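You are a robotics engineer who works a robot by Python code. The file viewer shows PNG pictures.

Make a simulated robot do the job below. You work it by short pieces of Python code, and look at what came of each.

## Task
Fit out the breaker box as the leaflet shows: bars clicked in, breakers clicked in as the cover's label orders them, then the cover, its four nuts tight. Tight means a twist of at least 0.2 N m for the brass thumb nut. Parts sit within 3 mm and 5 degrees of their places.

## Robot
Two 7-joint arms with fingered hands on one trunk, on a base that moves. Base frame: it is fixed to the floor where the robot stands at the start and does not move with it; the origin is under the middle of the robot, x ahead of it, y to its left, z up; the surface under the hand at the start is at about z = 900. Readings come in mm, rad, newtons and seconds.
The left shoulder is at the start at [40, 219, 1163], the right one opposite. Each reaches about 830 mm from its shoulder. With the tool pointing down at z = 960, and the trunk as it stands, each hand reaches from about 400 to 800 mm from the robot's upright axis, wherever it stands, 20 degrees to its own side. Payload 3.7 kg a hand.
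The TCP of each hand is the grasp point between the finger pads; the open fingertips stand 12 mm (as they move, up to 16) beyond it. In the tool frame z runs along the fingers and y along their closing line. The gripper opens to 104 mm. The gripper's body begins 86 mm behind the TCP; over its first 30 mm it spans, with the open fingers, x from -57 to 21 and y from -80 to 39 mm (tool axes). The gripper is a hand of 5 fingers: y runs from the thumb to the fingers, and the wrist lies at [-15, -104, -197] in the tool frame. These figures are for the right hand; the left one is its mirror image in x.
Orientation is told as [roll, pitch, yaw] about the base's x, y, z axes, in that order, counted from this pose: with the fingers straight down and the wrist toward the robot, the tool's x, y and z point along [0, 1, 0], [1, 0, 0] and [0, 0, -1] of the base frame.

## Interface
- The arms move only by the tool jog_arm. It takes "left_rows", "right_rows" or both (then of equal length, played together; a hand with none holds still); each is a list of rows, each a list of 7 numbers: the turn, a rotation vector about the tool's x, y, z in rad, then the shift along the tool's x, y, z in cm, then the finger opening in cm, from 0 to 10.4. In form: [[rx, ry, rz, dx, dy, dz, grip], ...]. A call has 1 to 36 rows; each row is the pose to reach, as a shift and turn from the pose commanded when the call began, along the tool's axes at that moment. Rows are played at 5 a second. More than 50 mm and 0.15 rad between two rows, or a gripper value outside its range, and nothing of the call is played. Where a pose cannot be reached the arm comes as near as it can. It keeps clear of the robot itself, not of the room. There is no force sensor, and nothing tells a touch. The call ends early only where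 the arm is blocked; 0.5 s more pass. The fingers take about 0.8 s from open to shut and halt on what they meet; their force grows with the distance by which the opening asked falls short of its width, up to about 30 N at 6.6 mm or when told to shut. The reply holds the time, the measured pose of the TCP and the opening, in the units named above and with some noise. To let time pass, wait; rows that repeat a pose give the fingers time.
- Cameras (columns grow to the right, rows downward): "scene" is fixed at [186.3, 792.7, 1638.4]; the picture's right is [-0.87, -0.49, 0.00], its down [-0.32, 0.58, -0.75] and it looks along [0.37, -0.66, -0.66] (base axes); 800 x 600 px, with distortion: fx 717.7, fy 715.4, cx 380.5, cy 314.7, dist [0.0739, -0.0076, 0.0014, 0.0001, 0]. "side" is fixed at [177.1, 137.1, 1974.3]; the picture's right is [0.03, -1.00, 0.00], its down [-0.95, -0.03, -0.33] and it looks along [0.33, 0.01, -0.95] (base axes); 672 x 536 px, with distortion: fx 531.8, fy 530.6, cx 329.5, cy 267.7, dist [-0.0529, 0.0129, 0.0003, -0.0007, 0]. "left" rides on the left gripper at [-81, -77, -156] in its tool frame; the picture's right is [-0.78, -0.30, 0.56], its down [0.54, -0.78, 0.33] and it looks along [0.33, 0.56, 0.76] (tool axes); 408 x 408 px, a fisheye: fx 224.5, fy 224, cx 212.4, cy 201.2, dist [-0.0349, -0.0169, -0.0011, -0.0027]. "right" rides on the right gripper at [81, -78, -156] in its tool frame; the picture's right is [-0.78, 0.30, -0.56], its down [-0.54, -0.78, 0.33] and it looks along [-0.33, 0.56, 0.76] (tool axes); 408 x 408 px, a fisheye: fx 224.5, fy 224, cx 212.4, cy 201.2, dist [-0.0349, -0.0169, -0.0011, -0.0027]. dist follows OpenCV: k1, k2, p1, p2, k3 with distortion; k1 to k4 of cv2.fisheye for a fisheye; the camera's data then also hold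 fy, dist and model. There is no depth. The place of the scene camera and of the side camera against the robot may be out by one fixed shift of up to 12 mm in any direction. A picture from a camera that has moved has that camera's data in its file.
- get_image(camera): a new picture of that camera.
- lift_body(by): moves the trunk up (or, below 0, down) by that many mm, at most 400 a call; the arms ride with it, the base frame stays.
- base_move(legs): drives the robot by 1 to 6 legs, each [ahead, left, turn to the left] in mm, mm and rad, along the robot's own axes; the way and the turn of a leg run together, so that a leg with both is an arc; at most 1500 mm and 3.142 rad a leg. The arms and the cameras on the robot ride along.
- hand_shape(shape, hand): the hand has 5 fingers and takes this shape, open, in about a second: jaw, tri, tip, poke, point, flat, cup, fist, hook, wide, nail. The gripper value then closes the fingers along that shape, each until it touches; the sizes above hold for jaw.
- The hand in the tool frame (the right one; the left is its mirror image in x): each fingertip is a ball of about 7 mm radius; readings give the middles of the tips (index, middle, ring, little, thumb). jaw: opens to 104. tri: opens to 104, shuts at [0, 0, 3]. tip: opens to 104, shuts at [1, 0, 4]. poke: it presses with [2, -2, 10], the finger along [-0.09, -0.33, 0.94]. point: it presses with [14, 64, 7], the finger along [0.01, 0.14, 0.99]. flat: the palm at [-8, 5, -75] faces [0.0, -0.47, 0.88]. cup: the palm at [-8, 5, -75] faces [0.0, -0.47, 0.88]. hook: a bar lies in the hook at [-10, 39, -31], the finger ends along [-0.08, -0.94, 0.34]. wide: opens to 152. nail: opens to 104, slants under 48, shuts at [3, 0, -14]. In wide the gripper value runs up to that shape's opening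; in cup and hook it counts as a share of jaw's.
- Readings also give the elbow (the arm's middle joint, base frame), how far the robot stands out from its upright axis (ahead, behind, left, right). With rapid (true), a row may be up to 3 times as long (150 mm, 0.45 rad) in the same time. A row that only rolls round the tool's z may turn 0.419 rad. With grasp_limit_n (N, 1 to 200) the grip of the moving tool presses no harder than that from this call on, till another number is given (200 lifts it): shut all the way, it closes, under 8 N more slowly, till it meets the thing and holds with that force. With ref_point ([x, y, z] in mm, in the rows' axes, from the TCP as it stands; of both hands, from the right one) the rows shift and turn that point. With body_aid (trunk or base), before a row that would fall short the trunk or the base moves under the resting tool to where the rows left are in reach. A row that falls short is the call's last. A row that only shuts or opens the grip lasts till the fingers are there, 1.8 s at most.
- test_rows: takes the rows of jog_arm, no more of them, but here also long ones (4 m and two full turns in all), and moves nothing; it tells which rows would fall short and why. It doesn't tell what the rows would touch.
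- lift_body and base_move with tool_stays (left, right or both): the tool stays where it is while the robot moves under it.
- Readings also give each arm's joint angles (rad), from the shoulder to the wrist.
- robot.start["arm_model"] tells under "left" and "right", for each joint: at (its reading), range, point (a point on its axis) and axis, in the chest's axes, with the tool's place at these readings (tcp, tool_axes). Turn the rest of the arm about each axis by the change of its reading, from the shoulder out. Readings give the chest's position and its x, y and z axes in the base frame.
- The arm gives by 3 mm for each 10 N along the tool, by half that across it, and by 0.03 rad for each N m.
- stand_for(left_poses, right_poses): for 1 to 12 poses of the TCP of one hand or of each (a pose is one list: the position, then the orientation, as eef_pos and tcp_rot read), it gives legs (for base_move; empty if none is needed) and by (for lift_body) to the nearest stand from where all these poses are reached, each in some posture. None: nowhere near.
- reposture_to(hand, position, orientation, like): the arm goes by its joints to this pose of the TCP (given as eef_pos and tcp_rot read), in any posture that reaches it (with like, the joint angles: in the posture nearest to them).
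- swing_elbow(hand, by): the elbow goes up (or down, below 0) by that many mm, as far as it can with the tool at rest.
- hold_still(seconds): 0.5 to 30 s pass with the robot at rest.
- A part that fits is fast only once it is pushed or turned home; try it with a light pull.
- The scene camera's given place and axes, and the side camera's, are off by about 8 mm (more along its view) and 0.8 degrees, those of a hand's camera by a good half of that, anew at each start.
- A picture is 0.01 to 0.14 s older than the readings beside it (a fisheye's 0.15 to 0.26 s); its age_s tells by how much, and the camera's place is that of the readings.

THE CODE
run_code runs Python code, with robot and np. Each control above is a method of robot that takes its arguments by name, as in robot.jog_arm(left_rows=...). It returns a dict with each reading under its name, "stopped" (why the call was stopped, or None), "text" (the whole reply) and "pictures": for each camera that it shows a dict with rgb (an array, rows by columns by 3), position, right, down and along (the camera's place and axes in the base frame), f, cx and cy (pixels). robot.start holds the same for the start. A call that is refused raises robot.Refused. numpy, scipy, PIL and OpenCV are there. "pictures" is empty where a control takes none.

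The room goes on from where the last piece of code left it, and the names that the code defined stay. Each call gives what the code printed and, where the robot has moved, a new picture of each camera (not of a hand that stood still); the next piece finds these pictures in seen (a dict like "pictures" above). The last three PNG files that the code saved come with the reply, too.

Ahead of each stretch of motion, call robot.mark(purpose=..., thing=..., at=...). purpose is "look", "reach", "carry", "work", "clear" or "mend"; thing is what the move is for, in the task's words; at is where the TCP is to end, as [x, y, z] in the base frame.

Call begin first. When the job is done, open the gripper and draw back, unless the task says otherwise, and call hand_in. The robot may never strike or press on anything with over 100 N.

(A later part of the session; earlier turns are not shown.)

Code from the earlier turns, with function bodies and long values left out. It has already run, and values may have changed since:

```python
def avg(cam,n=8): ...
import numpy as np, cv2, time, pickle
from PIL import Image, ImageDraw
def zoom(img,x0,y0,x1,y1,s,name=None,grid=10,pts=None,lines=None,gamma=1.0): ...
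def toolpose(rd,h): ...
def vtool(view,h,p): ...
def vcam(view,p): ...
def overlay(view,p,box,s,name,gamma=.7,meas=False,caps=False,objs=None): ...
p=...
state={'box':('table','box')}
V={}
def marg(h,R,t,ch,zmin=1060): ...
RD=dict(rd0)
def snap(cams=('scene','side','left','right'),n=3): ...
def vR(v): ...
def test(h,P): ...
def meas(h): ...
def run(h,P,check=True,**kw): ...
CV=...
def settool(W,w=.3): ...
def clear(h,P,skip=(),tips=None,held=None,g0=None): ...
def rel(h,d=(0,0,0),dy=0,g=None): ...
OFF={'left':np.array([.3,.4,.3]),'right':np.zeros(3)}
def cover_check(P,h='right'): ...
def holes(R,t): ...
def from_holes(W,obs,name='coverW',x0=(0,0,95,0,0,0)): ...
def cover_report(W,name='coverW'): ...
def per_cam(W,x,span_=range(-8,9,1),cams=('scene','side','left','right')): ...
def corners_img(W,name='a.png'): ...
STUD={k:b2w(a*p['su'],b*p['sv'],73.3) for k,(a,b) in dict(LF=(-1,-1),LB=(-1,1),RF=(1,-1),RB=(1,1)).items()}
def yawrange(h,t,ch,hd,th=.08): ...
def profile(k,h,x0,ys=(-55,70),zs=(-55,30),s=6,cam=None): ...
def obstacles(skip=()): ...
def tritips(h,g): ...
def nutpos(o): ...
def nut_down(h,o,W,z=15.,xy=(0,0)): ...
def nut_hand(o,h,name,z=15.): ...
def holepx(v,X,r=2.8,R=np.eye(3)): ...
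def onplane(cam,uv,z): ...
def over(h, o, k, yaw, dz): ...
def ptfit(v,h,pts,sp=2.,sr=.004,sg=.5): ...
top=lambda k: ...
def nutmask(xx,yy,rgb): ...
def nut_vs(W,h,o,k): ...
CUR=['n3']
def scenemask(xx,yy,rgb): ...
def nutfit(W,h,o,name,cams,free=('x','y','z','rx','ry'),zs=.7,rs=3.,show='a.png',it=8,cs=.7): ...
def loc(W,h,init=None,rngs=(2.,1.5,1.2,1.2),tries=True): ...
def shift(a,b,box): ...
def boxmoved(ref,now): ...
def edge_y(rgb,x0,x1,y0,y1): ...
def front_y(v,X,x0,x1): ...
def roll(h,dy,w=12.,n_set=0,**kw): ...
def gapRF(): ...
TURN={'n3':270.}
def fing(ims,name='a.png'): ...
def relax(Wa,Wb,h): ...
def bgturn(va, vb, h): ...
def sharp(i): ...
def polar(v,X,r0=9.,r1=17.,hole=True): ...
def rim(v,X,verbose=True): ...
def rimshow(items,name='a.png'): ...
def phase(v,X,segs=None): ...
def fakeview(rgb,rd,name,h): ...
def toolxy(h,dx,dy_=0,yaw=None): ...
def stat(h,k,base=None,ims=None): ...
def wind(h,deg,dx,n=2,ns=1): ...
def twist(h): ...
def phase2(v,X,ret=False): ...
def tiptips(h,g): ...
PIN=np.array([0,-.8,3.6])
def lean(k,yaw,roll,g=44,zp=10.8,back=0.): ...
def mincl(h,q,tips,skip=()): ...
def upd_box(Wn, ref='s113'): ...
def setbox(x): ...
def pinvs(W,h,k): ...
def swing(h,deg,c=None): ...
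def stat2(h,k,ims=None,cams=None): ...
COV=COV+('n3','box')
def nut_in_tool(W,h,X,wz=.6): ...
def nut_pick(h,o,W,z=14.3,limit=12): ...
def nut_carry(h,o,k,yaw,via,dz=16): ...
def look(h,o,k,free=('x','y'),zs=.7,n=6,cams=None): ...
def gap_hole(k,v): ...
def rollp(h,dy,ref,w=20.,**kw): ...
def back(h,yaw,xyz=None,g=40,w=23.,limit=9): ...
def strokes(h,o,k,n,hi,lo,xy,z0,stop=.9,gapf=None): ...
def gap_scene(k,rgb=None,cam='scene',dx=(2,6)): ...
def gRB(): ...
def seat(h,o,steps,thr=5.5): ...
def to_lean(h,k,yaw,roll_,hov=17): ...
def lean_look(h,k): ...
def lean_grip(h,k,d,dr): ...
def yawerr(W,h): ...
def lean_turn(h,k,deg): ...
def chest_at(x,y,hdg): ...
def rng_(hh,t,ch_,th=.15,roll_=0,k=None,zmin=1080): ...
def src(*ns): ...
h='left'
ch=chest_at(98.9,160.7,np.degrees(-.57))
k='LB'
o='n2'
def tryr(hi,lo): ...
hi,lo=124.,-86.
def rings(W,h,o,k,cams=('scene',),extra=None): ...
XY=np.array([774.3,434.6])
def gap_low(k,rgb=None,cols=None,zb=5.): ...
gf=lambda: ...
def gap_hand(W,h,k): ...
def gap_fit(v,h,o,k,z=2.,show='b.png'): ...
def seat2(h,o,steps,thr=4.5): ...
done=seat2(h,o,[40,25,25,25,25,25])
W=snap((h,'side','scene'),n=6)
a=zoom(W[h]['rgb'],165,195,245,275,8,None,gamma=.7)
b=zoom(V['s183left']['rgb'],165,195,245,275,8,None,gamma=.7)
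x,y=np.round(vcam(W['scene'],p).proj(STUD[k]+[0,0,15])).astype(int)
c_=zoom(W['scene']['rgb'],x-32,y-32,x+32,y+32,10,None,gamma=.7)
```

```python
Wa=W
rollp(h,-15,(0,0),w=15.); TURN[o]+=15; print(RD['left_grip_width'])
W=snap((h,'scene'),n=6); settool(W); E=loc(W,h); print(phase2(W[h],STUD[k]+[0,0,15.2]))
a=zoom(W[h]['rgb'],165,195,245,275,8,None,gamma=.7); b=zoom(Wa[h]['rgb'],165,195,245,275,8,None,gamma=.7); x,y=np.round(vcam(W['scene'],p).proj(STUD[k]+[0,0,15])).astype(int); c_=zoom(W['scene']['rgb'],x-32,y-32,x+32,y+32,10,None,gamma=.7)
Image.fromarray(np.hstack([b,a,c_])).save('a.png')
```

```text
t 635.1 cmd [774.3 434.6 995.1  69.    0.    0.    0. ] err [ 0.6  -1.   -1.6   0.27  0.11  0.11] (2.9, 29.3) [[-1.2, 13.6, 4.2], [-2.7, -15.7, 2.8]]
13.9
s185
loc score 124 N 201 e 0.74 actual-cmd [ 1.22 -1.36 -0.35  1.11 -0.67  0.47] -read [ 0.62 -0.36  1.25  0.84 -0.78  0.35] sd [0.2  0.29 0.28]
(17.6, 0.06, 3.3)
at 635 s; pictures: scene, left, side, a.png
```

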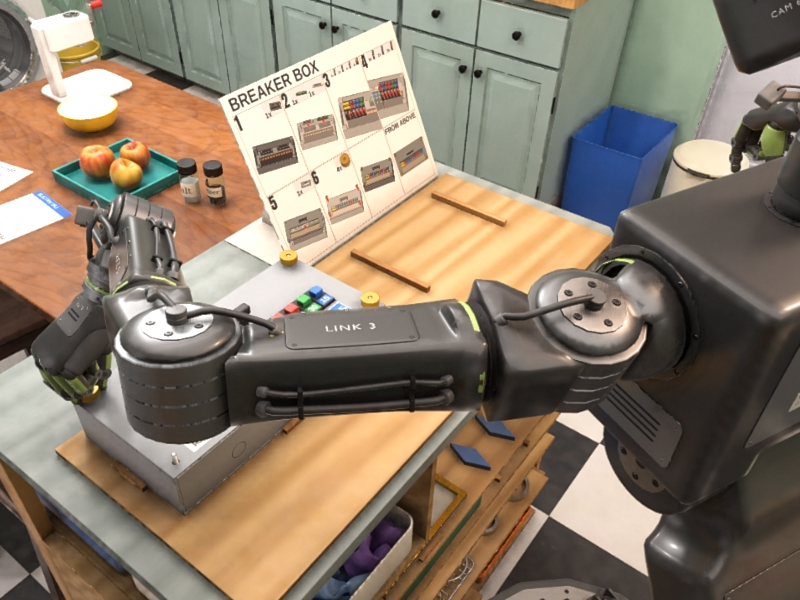

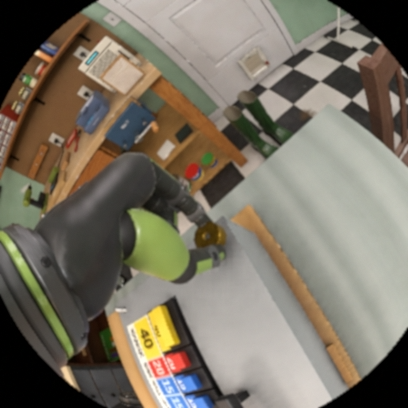

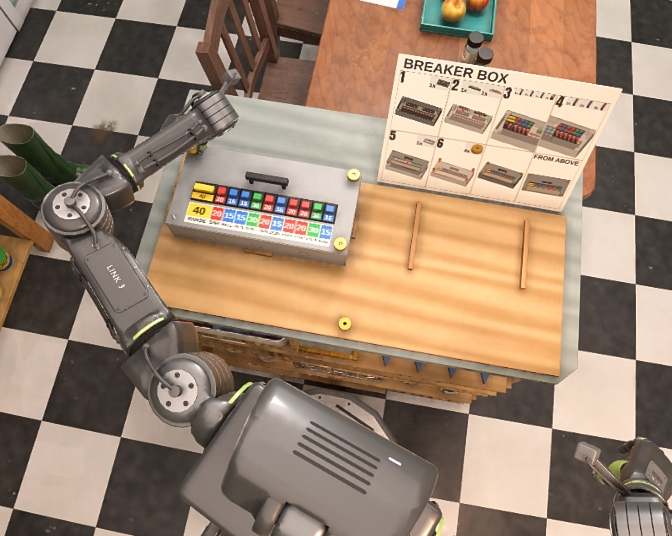

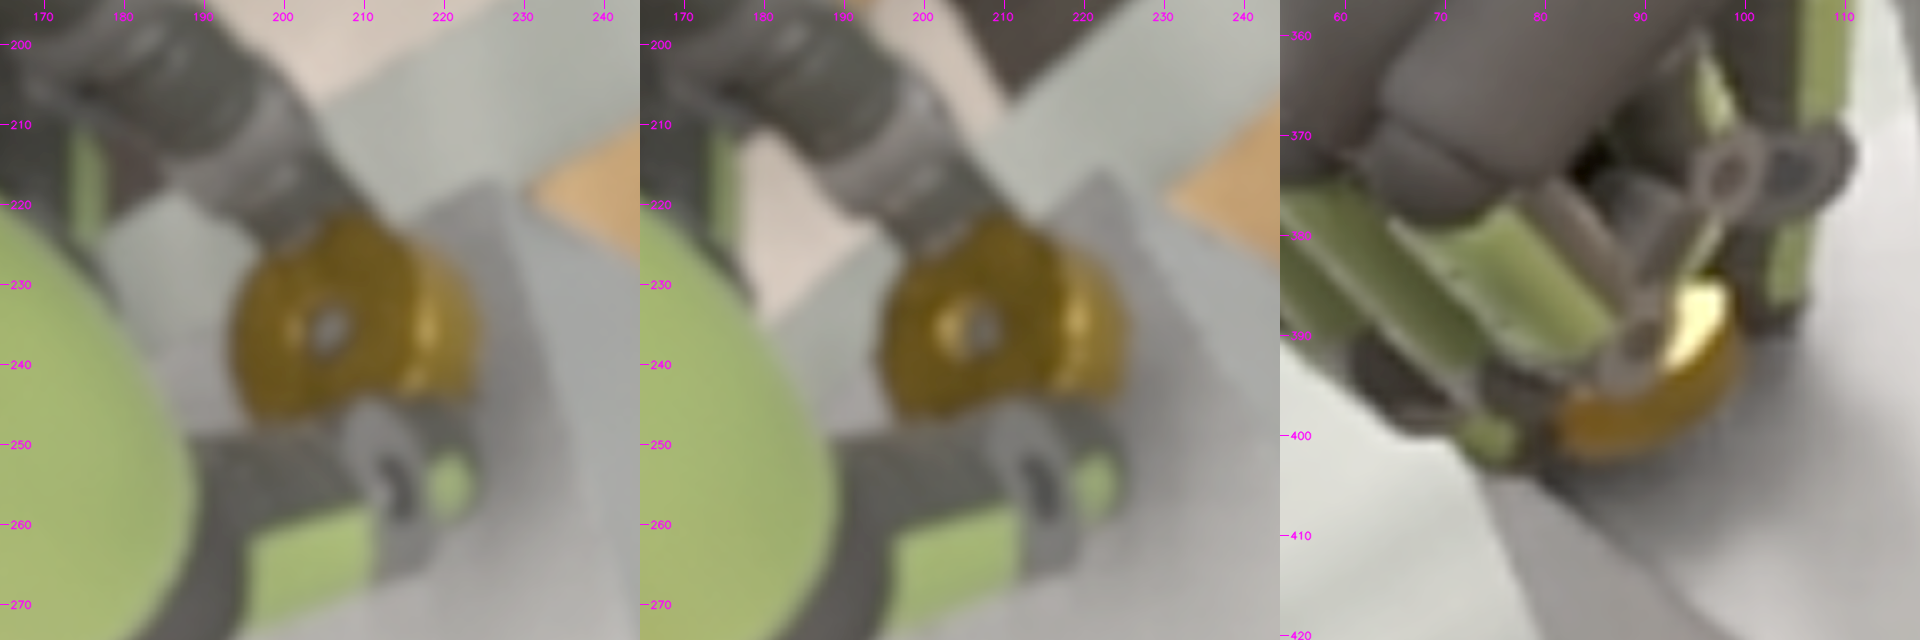

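```python
Wa=W
rollp(h,-10,(0,0),w=15.); TURN[o]+=10; print(RD['left_grip_width'])
W=snap((h,'scene'),n=6); settool(W); E=loc(W,h); print(phase2(W[h],STUD[k]+[0,0,15.2]))
a=zoom(W[h]['rgb'],165,195,245,275,8,None,gamma=.7); b=zoom(Wa[h]['rgb'],165,195,245,275,8,None,gamma=.7); x,y=np.round(vcam(W['scene'],p).proj(STUD[k]+[0,0,15])).astype(int); c_=zoom(W['scene']['rgb'],x-32,y-32,x+32,y+32,10,None,gamma=.7)
Image.fromarray(np.hstack([b,a,c_])).save('a.png')
```

```text
t 636.0 cmd [774.3 434.6 995.1  59.    0.    0.    0. ] err [ 1.   -1.1  -1.8   0.07 -0.06 -0.17] (-1.6, 28.0) [[-1.2, 11.8, 4.1], [-0.4, -16.2, 3.9]]
13.6
s186
loc score 116 N 178 e 0.67 actual-cmd [ 0.56  1.1   0.75  0.35 -0.41 -0.18] -read [-0.44  2.2   2.55  0.28 -0.35 -0.01] sd [0.23 0.27 0.25]
(17.5, 0.15, 1.3)
at 636 s; pictures: scene, left, side, a.png
```

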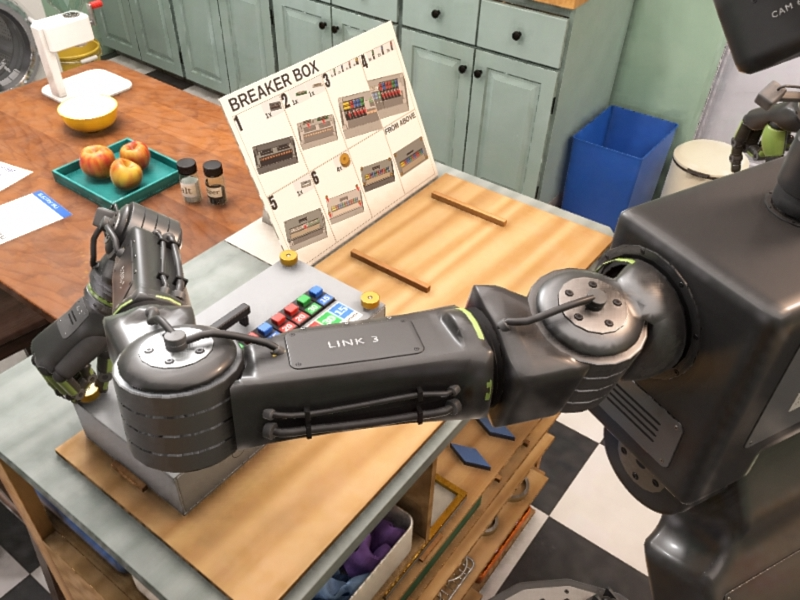

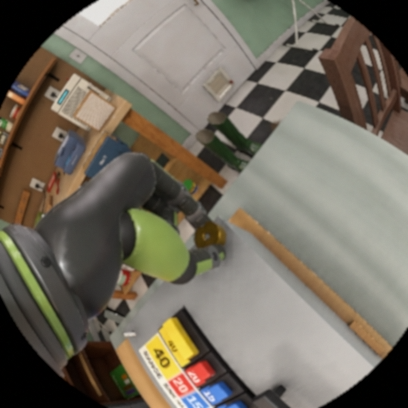

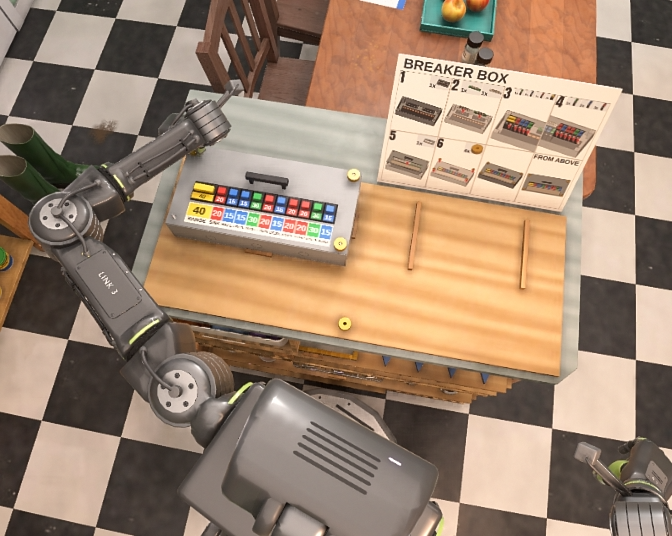

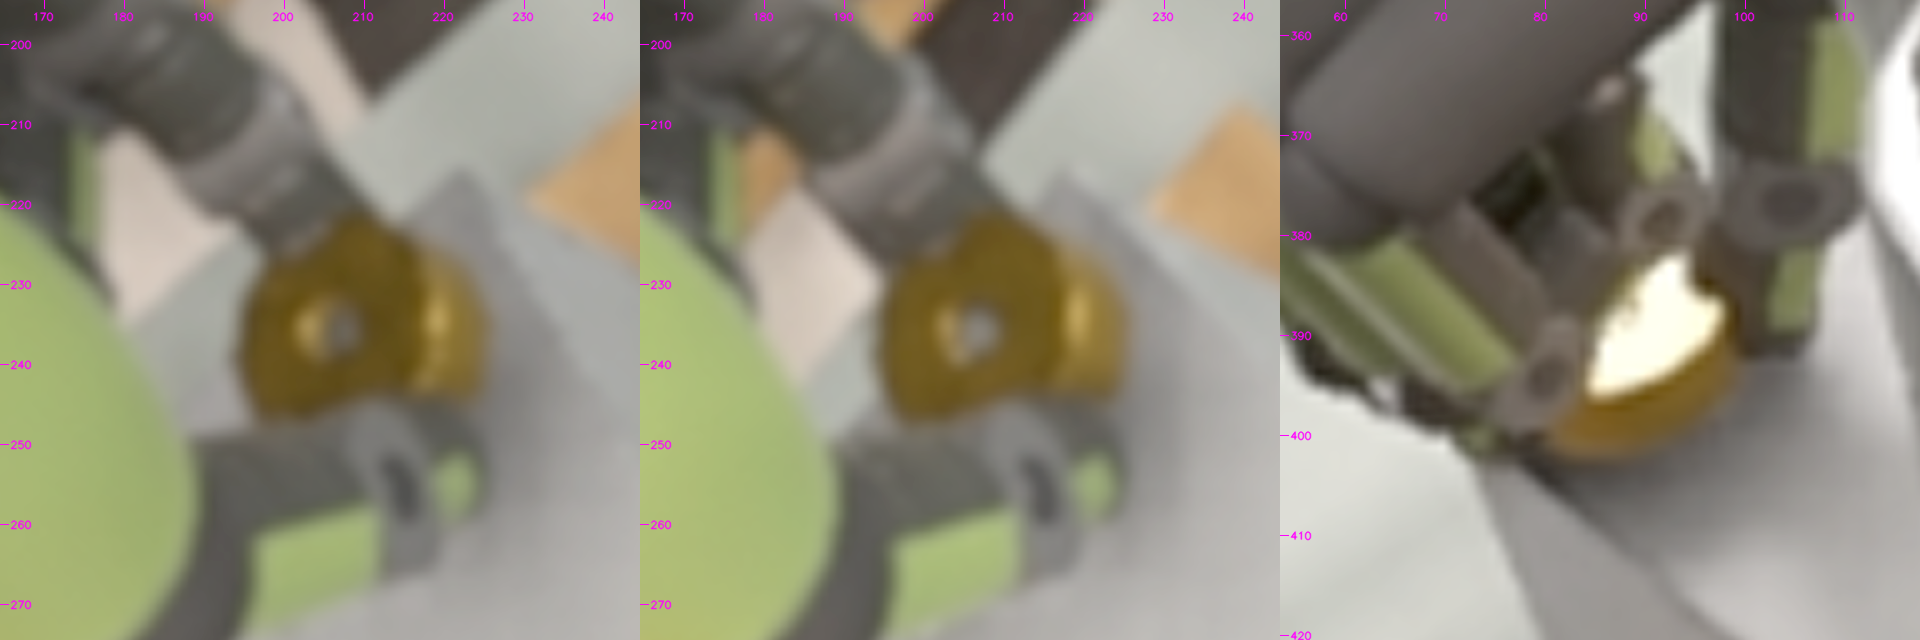

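```python
Wl=W
run(h,[rel(h,g=42),rel(h,g=42)]); print(RD['left_fingertips'])
n=o+'S'; p[n+'.x'],p[n+'.y']=STUD[k][:2]; p[n+'.z']=p['n4S.z']; p[n+'.a']=0.; state[o]=('table',n); CUR[0]=''
W=snap((h,'scene','side'),n=8); settool(W); E=loc(W,h); relax(Wl,W,h); bgturn(Wl[h],W[h],h)
print('phase',phase2(W[h],STUD[k]+[0,0,15.2]),'gap',gap_fit(W[h],h,o,k,.2,'b.png'),gap_scene(k,dx=(-1,5))); p[n+'.z']=p['n4S.z']
print(COV,PIN,OFF)
OFF[h]=np.array([.8,-.3,.5])
for yaw in(32.5,62.5):
    P,q=to_lean(h,k,yaw,-55); print(yaw,q.round(1),[round(float(marg(h,vR(x),x[:3],ch)[0]),2) for x in(q,swing(h,15,q),swing(h,30,q))])
a=zoom(W[h]['rgb'],165,195,245,275,8,None,gamma=.7); x,y=np.round(vcam(W['scene'],p).proj(STUD[k]+[0,0,15])).astype(int); c_=zoom(W['scene']['rgb'],x-32,y-32,x+32,y+32,10,None,gamma=.7)
Image.fromarray(np.hstack([a,c_])).save('a.png')
```

```text
t 637.4 left 2 rows; cmd [774.3 434.6 995.1  59.    0.    0.   42. ] err [ 0.9  -1.4  -2.    0.07 -0.17  0.06] grip 41.8 trunk 1230.2
["left joints allow a turn about the tool's z of: [2.967, -1.571]"]
[[0.7, 28.5, 4.3], [8.4, -4.7, -48.3], [25.0, -6.5, -56.2], [36.1, -7.9, -61.6], [-0.2, -28.4, 2.7]]
s187
loc score 121 N 200 e 0.74 actual-cmd [ 0.66  0.66  0.1   0.16 -0.24  0.29] -read [-0.24  2.06  2.1   0.08 -0.07  0.23] sd [0.18 0.25 0.25]
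loaded - free: shift [-0.1   0.43  0.66] turn deg [-0.09 -0.49  0.19] -> torque about z 0.11 Nm
tracked 246 (far 176), med res 0.42 px: loaded - free: shift [0.05 0.36 0.25] turn deg [-0.1  -0.13  0.23] -> 0.14 Nm
pfit it 6 last 0.01 [('left', 672, 8.0)] z=74.80(0.19)
phase (9.2, 0.17, 0.6) gap 1.5 (1.11, [1.3, 1.1, 1.0, 1.1, 1.2, 0.8])
('cover', 'n2', 'n1', 'n4', 'B4', 'R4', 'G2', 'B3', 'B2', 'R3', 'R2', 'R1', 'G1', 'B1', 'Y', 'n3', 'box') [ 0.  -0.8  3.6] {'left': array([0., 0., 0.]), 'right': array([-0.8, -0.3, -1. ])}
clear(13 rows): thumb3-cover 1.9@12, idx3-cover 3.7@12, idx3-n2 8.0@0, thumb3-n2 9.0@0, thumb2-cover 13.7@12
12 every row is in reach
32.5 [773.4 437.4 992.8  32.5   0.  -55.   42. ] [0.7, 0.75, 0.88]
clear(12 rows): thumb3-cover 1.9@11, lit3-cover 4.5@11, lit2-cover 4.6@11, idx3-cover 7.7@11, idx3-n2 8.5@0, thumb3-n2 9.5@0, ring3-cover 10.4@11, ring2-cover 10.6@11, thumb2-cover 13.7@11
11 every row is in reach
62.5 [772.  436.6 992.8  62.5   0.  -55.   42. ] [0.51, 0.56, 0.7]
at 637 s; pictures: scene, left, side, b.png, a.png
```

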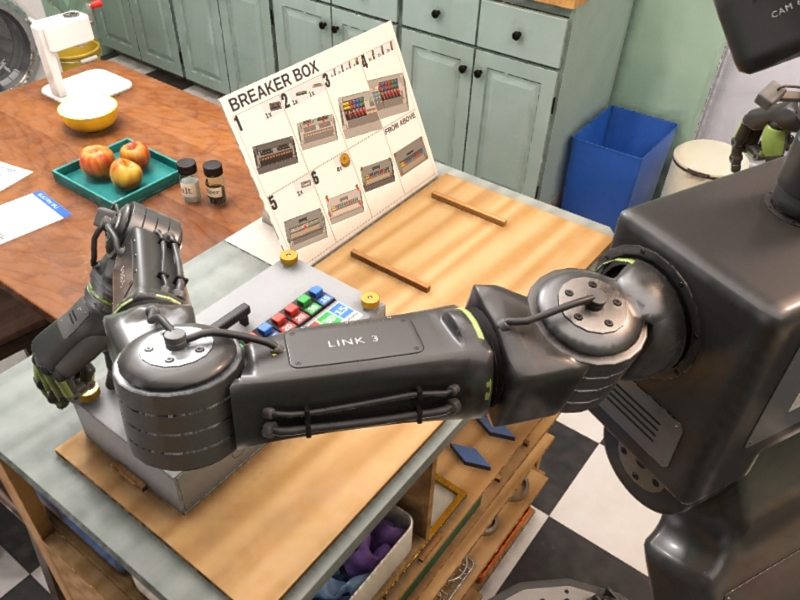

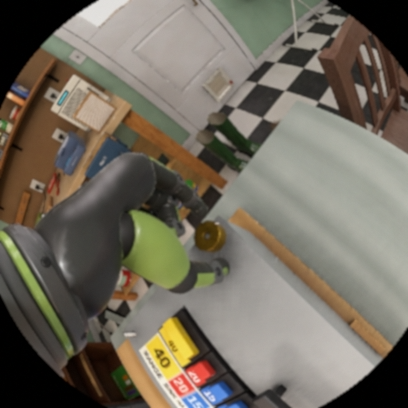

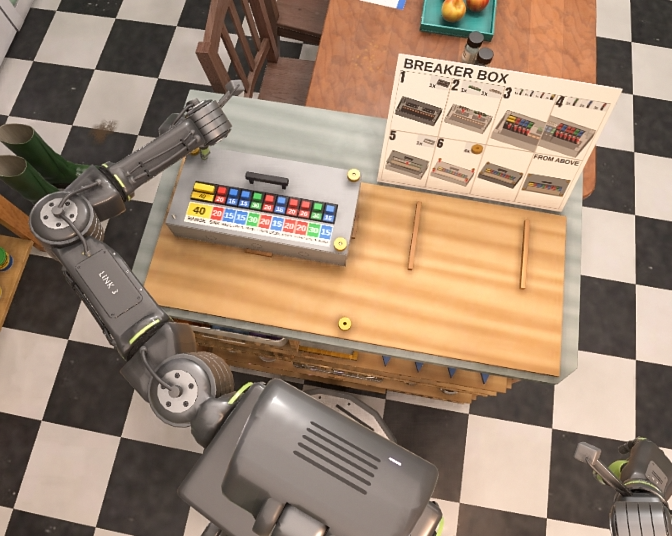

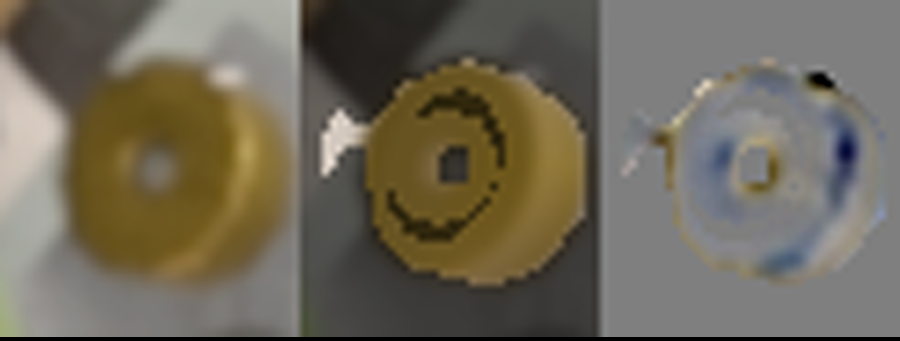

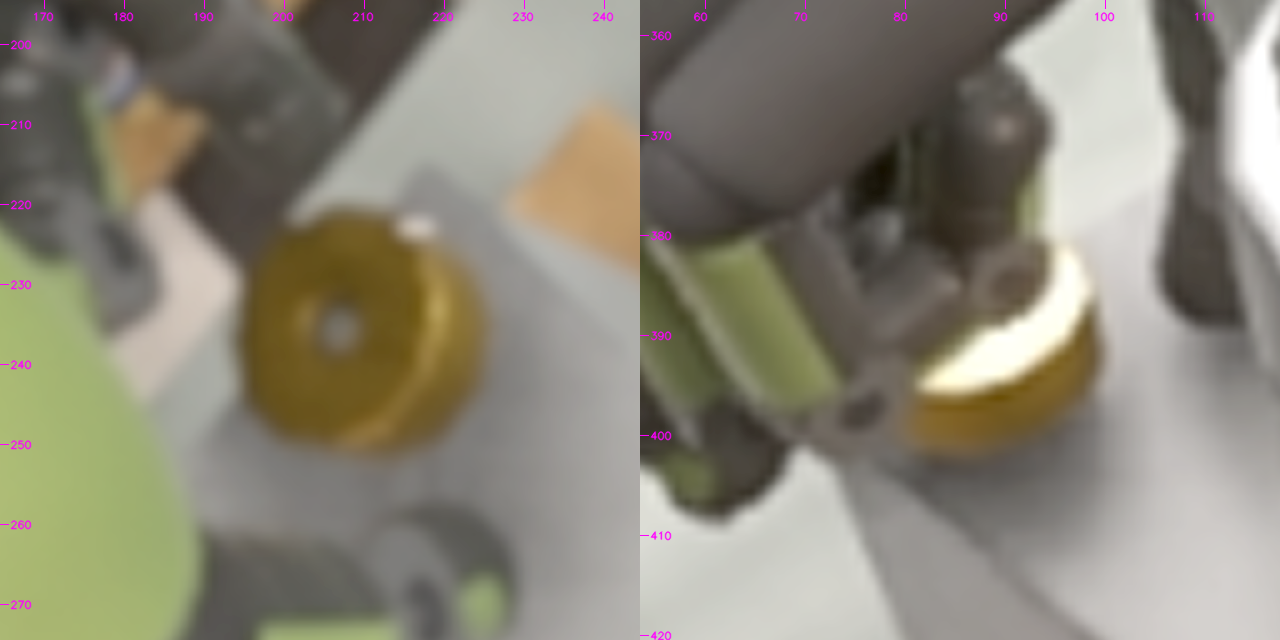

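```python
sc=avg('scene',16)['rgb']
for s in('s177','s180','s184','s185','s186'): print(s,gap_low(k,V[s+'scene']['rgb'],range(88,98)))
print('now',gap_low(k,sc,range(84,98)))
print({kk:round(float(p[kk]),2) for kk in p if kk.startswith('u')})
def ringim(rgb,k,gap,w=16,s_=20):
    cam=vcam(V['s113scene'],p); an=np.linspace(0,2*np.pi,73); L=[(cam.proj(STUD[k]+np.stack([p['ur']*np.cos(an),p['ur']*np.sin(an),np.full(73,z+gap)],1)),(0,255,255)) for z in(5.,15.1)]
    x,y=np.round(cam.proj(STUD[k]+[0,0,10])).astype(int); return zoom(rgb,x-w,y-w,x+w,y+w,s_,None,gamma=.8,lines=L)
Image.fromarray(np.hstack([ringim(V['s177scene']['rgb'],k,4.1),ringim(sc,k,0),ringim(V['s169scene']['rgb'],'RB',0)])).save('a.png')
```

```text
s177 (4.6, [6.4, 5.0, 4.7, 4.4, 4.5, 4.4, 4.8, 4.9, 4.5, 4.3])
s180 (4.0, [7.1, 5.7, 4.6, 3.9, 3.5, 3.2, 2.7, 3.1, 4.1, 4.1])
s184 (0.36, [0.4, 0.5, 0.5, 0.2, 0.0, 0.1, 0.4, 0.7, 0.8, 0.3])
s185 (0.6, [0.6, 0.5, 0.4, 0.5, 0.5, 0.7, 0.9, 0.7, 0.6, 0.6])
s186 (0.76, [0.6, 0.5, 0.8, 0.9, 0.8, 0.8, 0.5, 0.7, 1.0, 1.1])
now (1.29, [1.4, 1.4, 1.8, 1.2, 1.1, 1.3, 1.4, 1.3, 1.0, 1.1, 1.0, 1.4, 1.3, 1.2])
{'ur': 13.0, 'u0': 4.0, 'uh': 15.1, 'ur2': 9.5, 'uhr': 2.8}
at 637 s; pictures: a.png
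```

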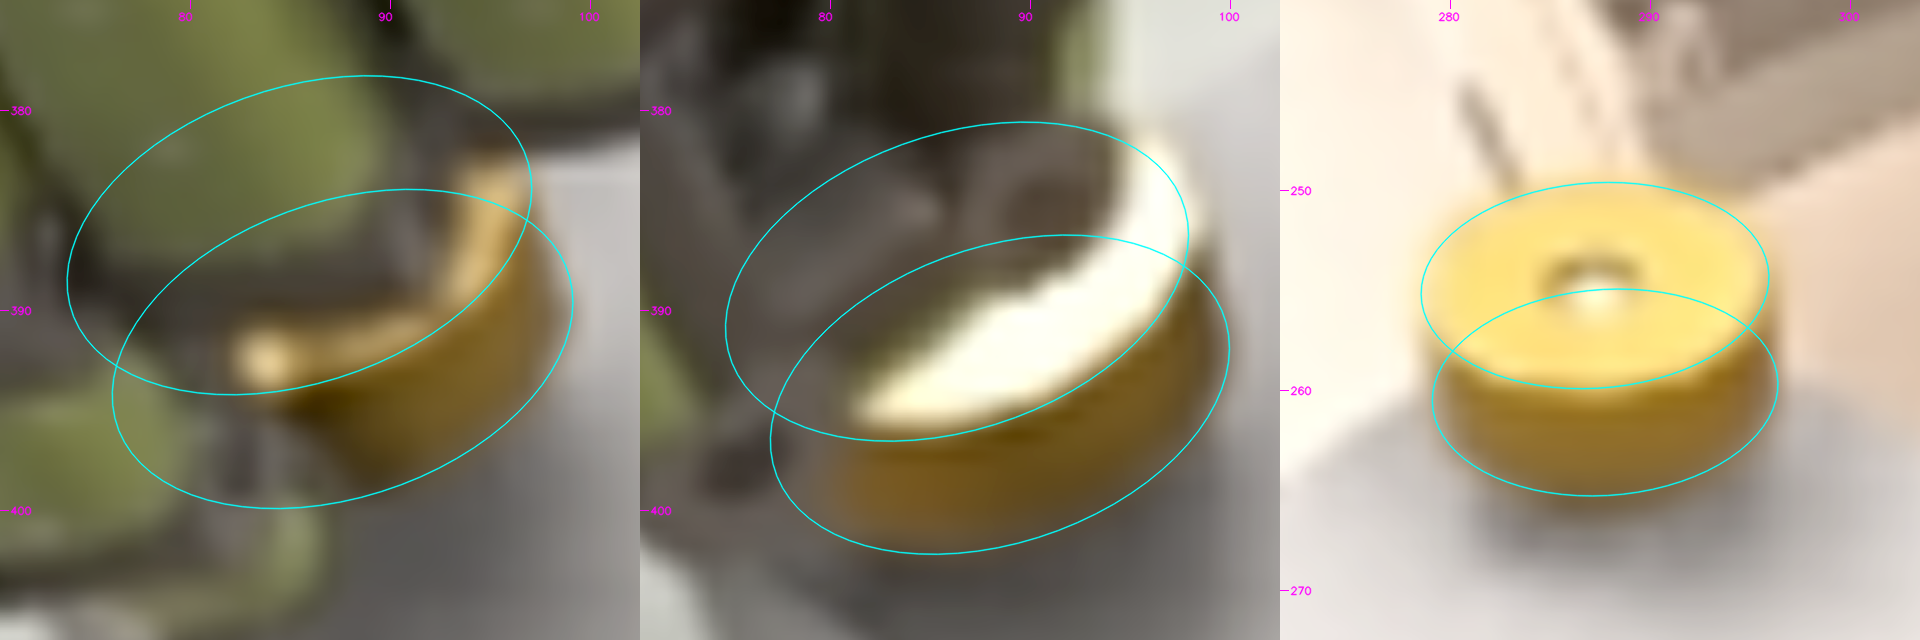

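```python
for roll_ in(-55,-50):
    P,q=to_lean(h,k,54.2,roll_); print(q.round(1),[round(float(marg(h,vR(x),x[:3],ch)[0]),2) for x in(q,swing(h,15,q),swing(h,30,q),swing(h,60,q))])
    clear(h,np.array([swing(h,a,q) for a in range(0,65,5)]),tips=tiptips(h,22),g0=22); print(test(h,np.vstack([P,q]+[swing(h,a,q) for a in range(0,65,8)])))
P,q=to_lean(h,k,54.2,-55); print(P.round(1)); print(vR(q).round(2))
```

```text
clear(12 rows): thumb3-cover 1.9@11, idx3-cover 6.4@11, idx3-n2 8.2@0, thumb3-n2 9.3@0, lit3-cover 11.5@11, lit2-cover 11.9@11, thumb2-cover 13.7@11, ring3-cover 14.7@11
11 every row is in reach
[772.4 436.9 992.8  54.2   0.  -55.   42. ] [0.55, 0.62, 0.74, 0.74]
clear(13 rows): thumb3-cover 1.9@0, idx3-cover 3.7@4, idx3-n2 10.9@0, lit3-cover 11.5@0, lit2-cover 11.9@0, thumb2-cover 13.7@0, ring3-cover 14.7@0
every row is in reach
clear(12 rows): thumb3-cover 2.0@11, idx3-cover 6.4@11, idx3-n2 8.1@0, thumb3-n2 9.2@0, lit2-cover 14.0@11, lit3-cover 14.3@11
11 every row is in reach
[772.5 436.8 993.1  54.2   0.  -50.   42. ] [0.55, 0.59, 0.73, 0.86]
clear(13 rows): thumb3-cover 2.0@0, idx3-cover 3.7@4, idx3-n2 10.9@0, lit2-cover 14.0@0, lit3-cover 14.3@0
every row is in reach
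clear(12 rows): thumb3-cover 1.9@11, idx3-cover 6.4@11, idx3-n2 8.2@0, thumb3-n2 9.3@0, lit3-cover 11.5@11, lit2-cover 11.9@11, thumb2-cover 13.7@11, ring3-cover 14.7@11
11 every row is in reach
[[ 774.3  434.6 1003.2   56.8    0.    -1.2   42. ]
 [ 773.9  435.  1012.4   54.9    0.    -7.1   42. ]
 [ 773.3  435.8 1014.    55.4    0.   -15.3   42. ]
 [ 772.8  436.4 1014.1   55.9    0.   -23.6   42. ]
 [ 772.5  436.7 1013.6   55.9    0.   -31.9   42. ]
 [ 772.4  436.9 1012.5   55.5    0.   -40.1   42. ]
 [ 772.4  436.9 1011.    54.8    0.   -48.4   42. ]
 [ 772.4  436.9 1010.1   54.3    0.   -53.3   42. ]
 [ 772.4  436.9 1009.8   54.2    0.   -55.    42. ]
 [ 772.4  436.9 1009.8   54.2    0.   -55.    42. ]
 [ 772.4  436.9 1009.8   54.2    0.   -55.    42. ]]
[[-0.47  0.58  0.66]
 [ 0.34  0.81 -0.48]
 [-0.82  0.   -0.57]]
at 637 s; pictures: scene, side
```

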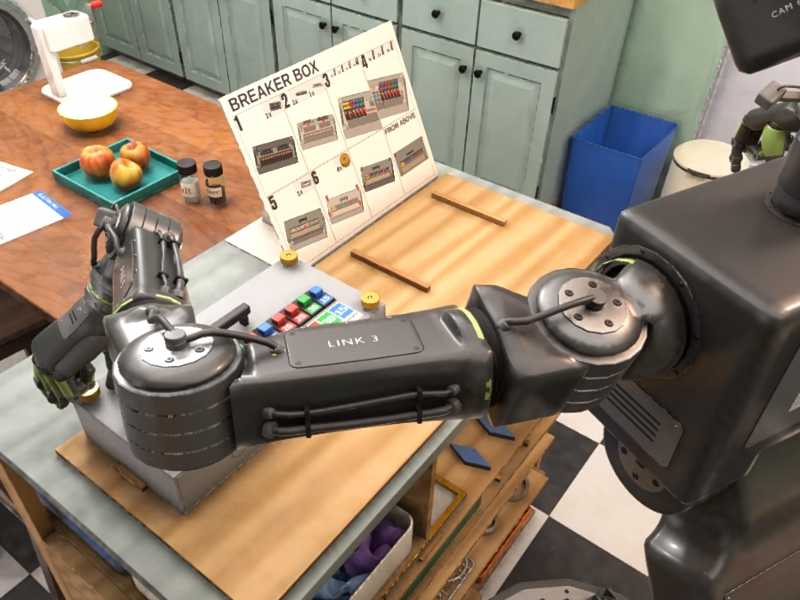

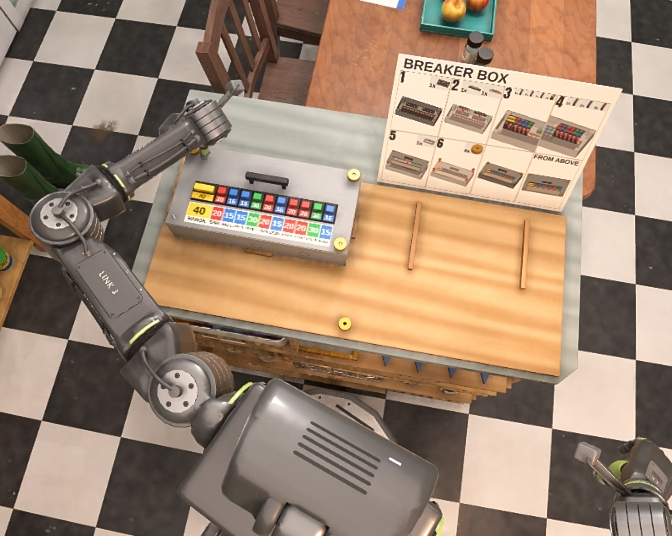

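```python
robot.mark(purpose='reach',thing='brass thumb nut',at=[773.,437.,993.])
run(h,P); print(RD['left_joint angles'],RD['left_elbow'])
W,d,dr=lean_look(h,k)
Image.fromarray(overlay(W[h],p,(0,0,408,408),3,None)).save('b.png')
```

```text
t 640.3 left 11 rows; cmd [ 772.4  436.9 1009.8   54.2    0.   -55.    42. ] err [-0.65 -1.78  0.19 -0.11 -0.11 -0.12] grip 41.8 trunk 1230.9
["left joints allow a turn about the tool's z of: [2.618, -1.745]"]
[1.941, 1.913, -2.244, 1.984, 0.178, -0.81, 2.627] [346.3, 621.9, 1188.1]
s188
loc score 148 N 168 e 0.30 actual-cmd [-2.76  0.12  0.53  0.49  0.02  0.29] -read [-2.11  1.91  0.34  0.6   0.13  0.41] sd [0.13 0.18 0.32]
pinch point - stud foot [-3.55  0.45 27.31]
by reading [-1.45 -1.48 26.99] phase (27.0, 0.04, 3.1)
at 640 s; pictures: scene, left, side, a.png, b.png
```

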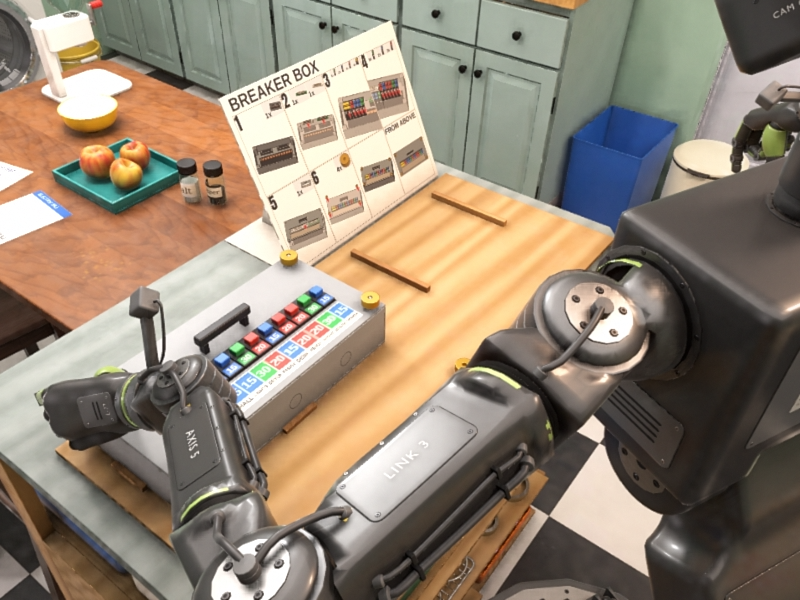

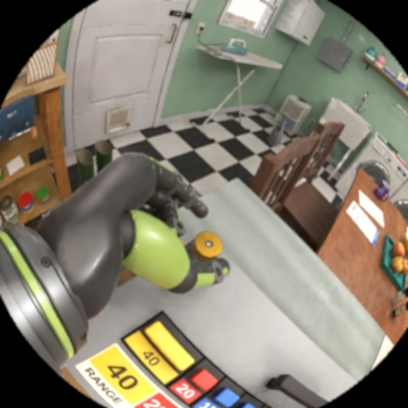

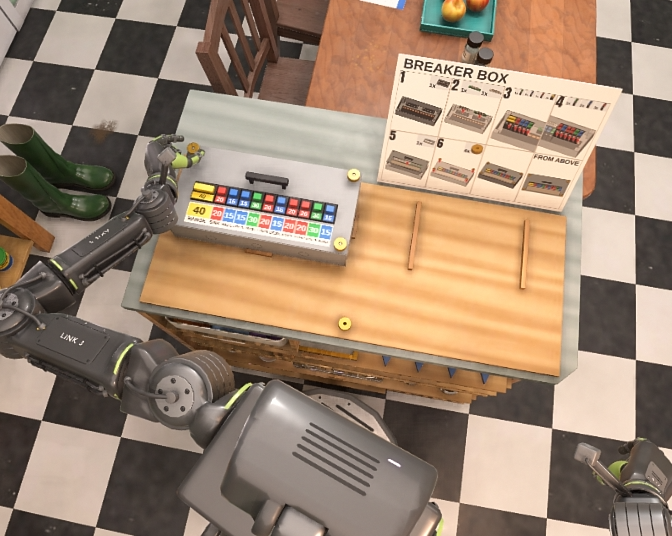

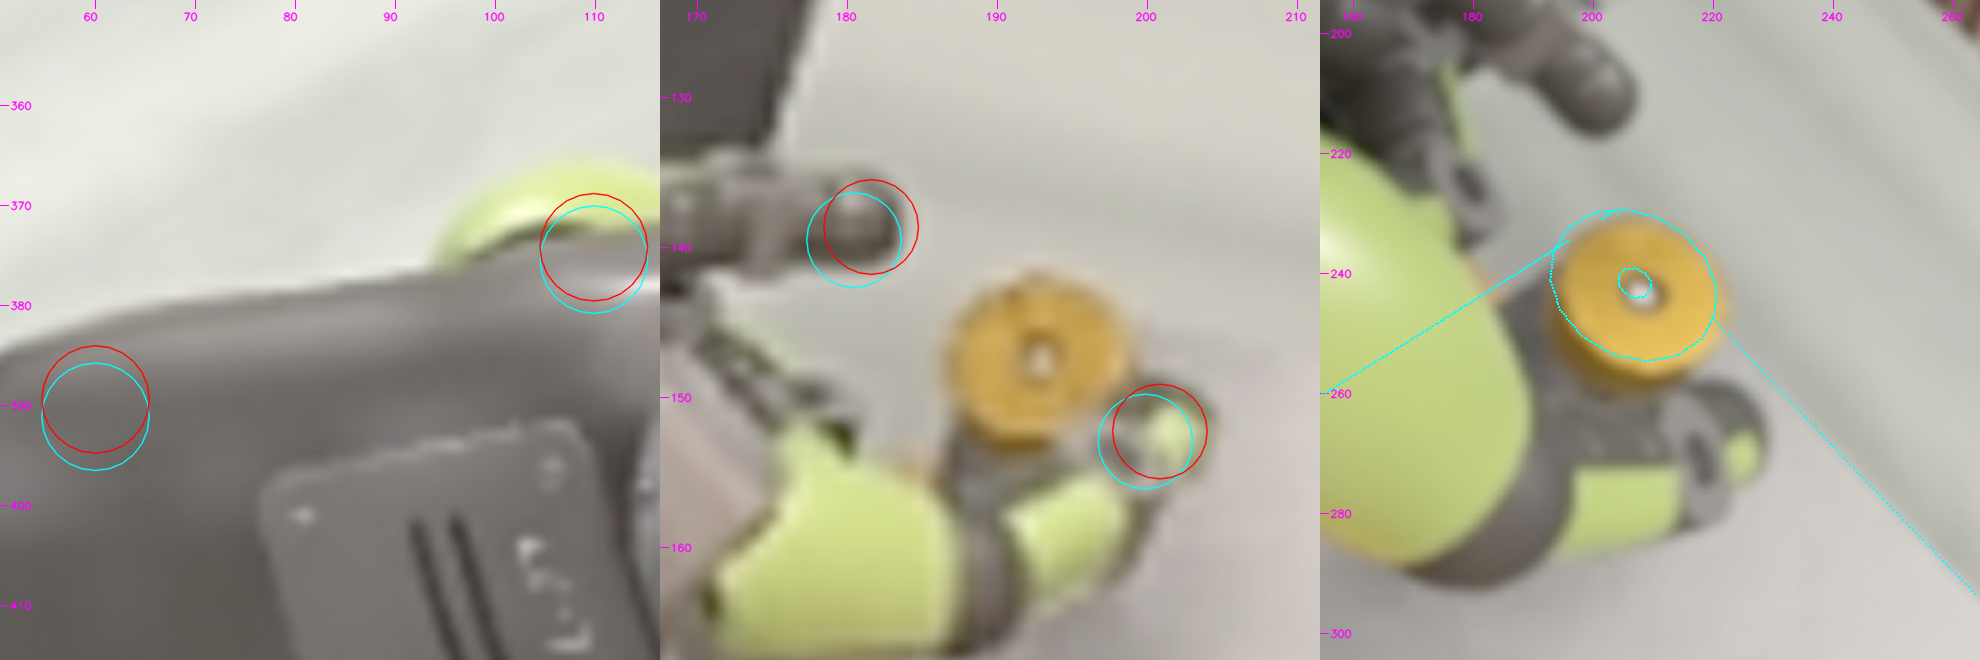

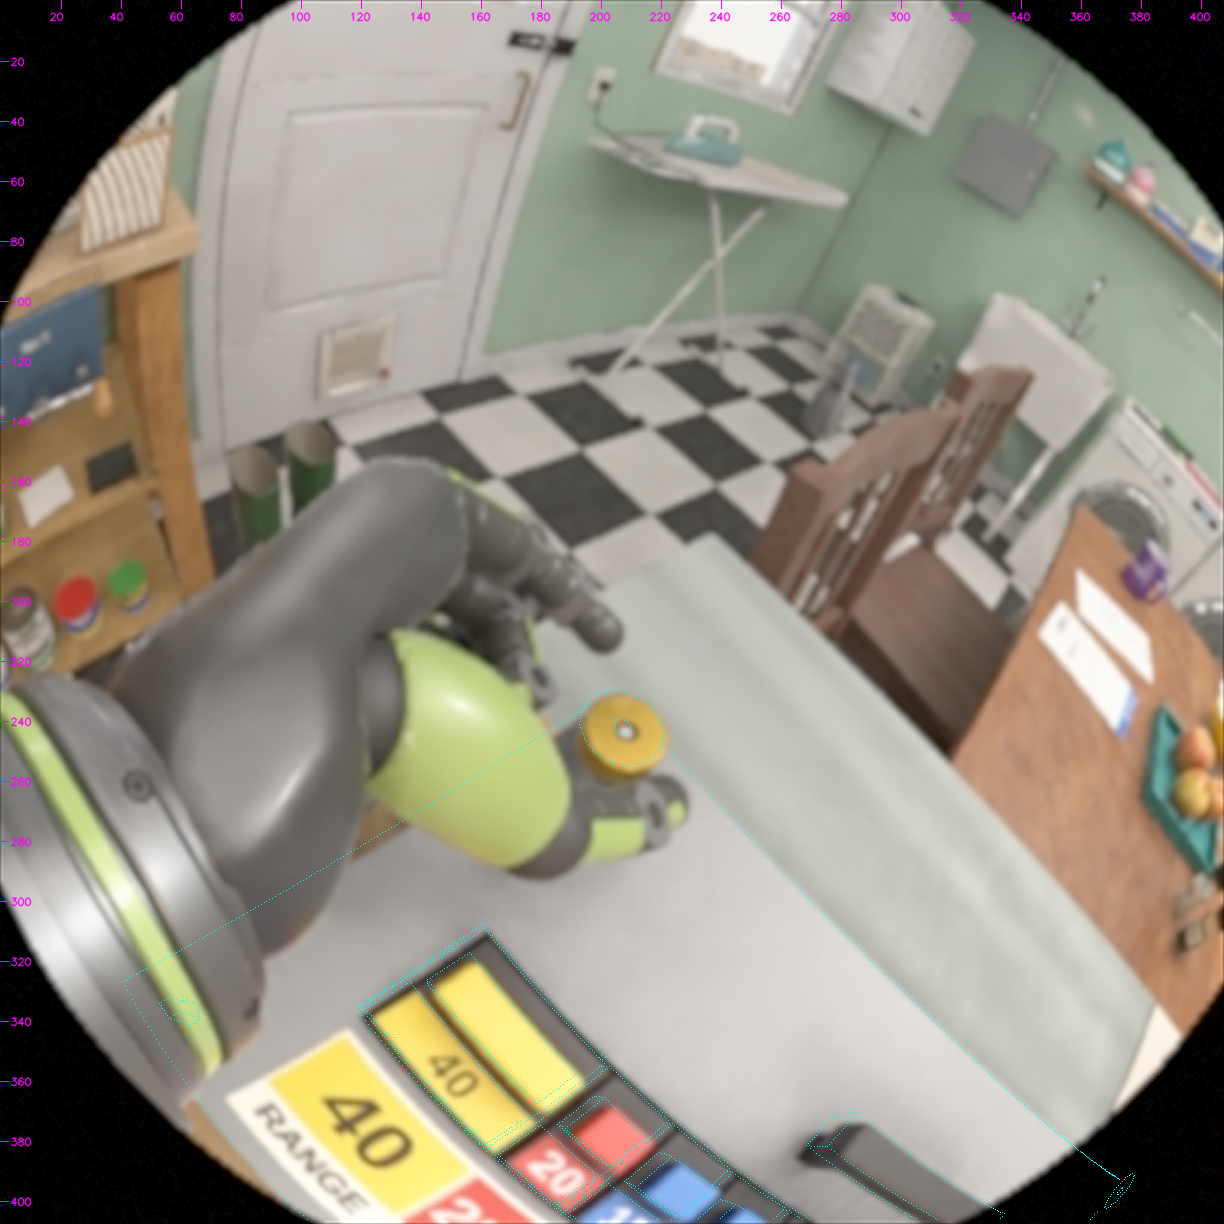

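```python
def nut_centre(v,c0,R=16):
    # centre of the yellow top face (silhouette centroid of bright-yellow region) and of the bore
    im=v['rgb'].astype(float); x,y=np.round(c0).astype(int); sub=cv2.resize(im[y-R:y+R+1,x-R:x+R+1],None,fx=8,fy=8,interpolation=cv2.INTER_CUBIC); return sub,(x-R,y-R)
def pin_by_nut(v,h,k,px,zsrc='read'):
    Rt,tt=vtool(v,h,p); cam=vcam(v,p); Rr,tr=toolpose(v['rd'],h); ray=Rr@(Rt.T@cam.ray(np.array([px],float))[0]); cp=tr+Rr@(Rt.T@(cam.pos-tt))
    out=[]
    for dz in(0,1.):
        c_=cp+[0,0,dz]; X=c_+ray*((STUD[k][2]+15.1-c_[2])/ray[2]); out.append((tr+[0,0,dz]+Rr@PIN-(X-[0,0,15.1])).round(2))
    return out
print(pin_by_nut(W[h],h,k,(207.8,243.3)))
cs=vcam(W['side'],p); print('side nut model',cs.proj(STUD[k]+[0,0,15.1]))
Rr,tr=toolpose(RD,h); tp=tr+np.array(RD['left_fingertips'])[[0,4]]@Rr.T; print(cs.proj(tp),tp-STUD[k])
sd=avg('side',16)['rgb']; an=np.linspace(0,2*np.pi,49)
Image.fromarray(zoom(sd,170,128,212,165,28,None,gamma=.8,lines=[(cs.proj(STUD[k]+np.stack([13*np.cos(an),13*np.sin(an),np.full(49,15.1)],1)),(0,255,255))]+[(b+7/np.linalg.norm(tr-cs.pos)*cs.fx*np.stack([np.cos(an),np.sin(an)],1),(255,0,0)) for b in cs.proj(tp)])).save('a.png')
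cam=vcam(W[h],p); Rt,tt=vtool(W[h],h,p); tq=tt+np.array(RD['left_fingertips'])[[0,4]]@Rt.T
Image.fromarray(zoom(W[h]['rgb'],180,195,245,285,12,None,gamma=.8,lines=[(cam.proj(b)+7/np.linalg.norm(b-cam.pos)*224*np.stack([np.cos(an),np.sin(an)],1),(255,0,0)) for b in tq])).save('b.png')
```

```text
[array([-2.62,  2.23, 26.99]), array([-3.3 ,  2.12, 27.99])]
side nut model [192.12 147.79]
[[181.58 138.63]
 [200.83 152.27]] [[ 15.54  21.65  25.94]
 [-18.15 -23.47  27.62]]
at 640 s; pictures: a.png, b.png
```

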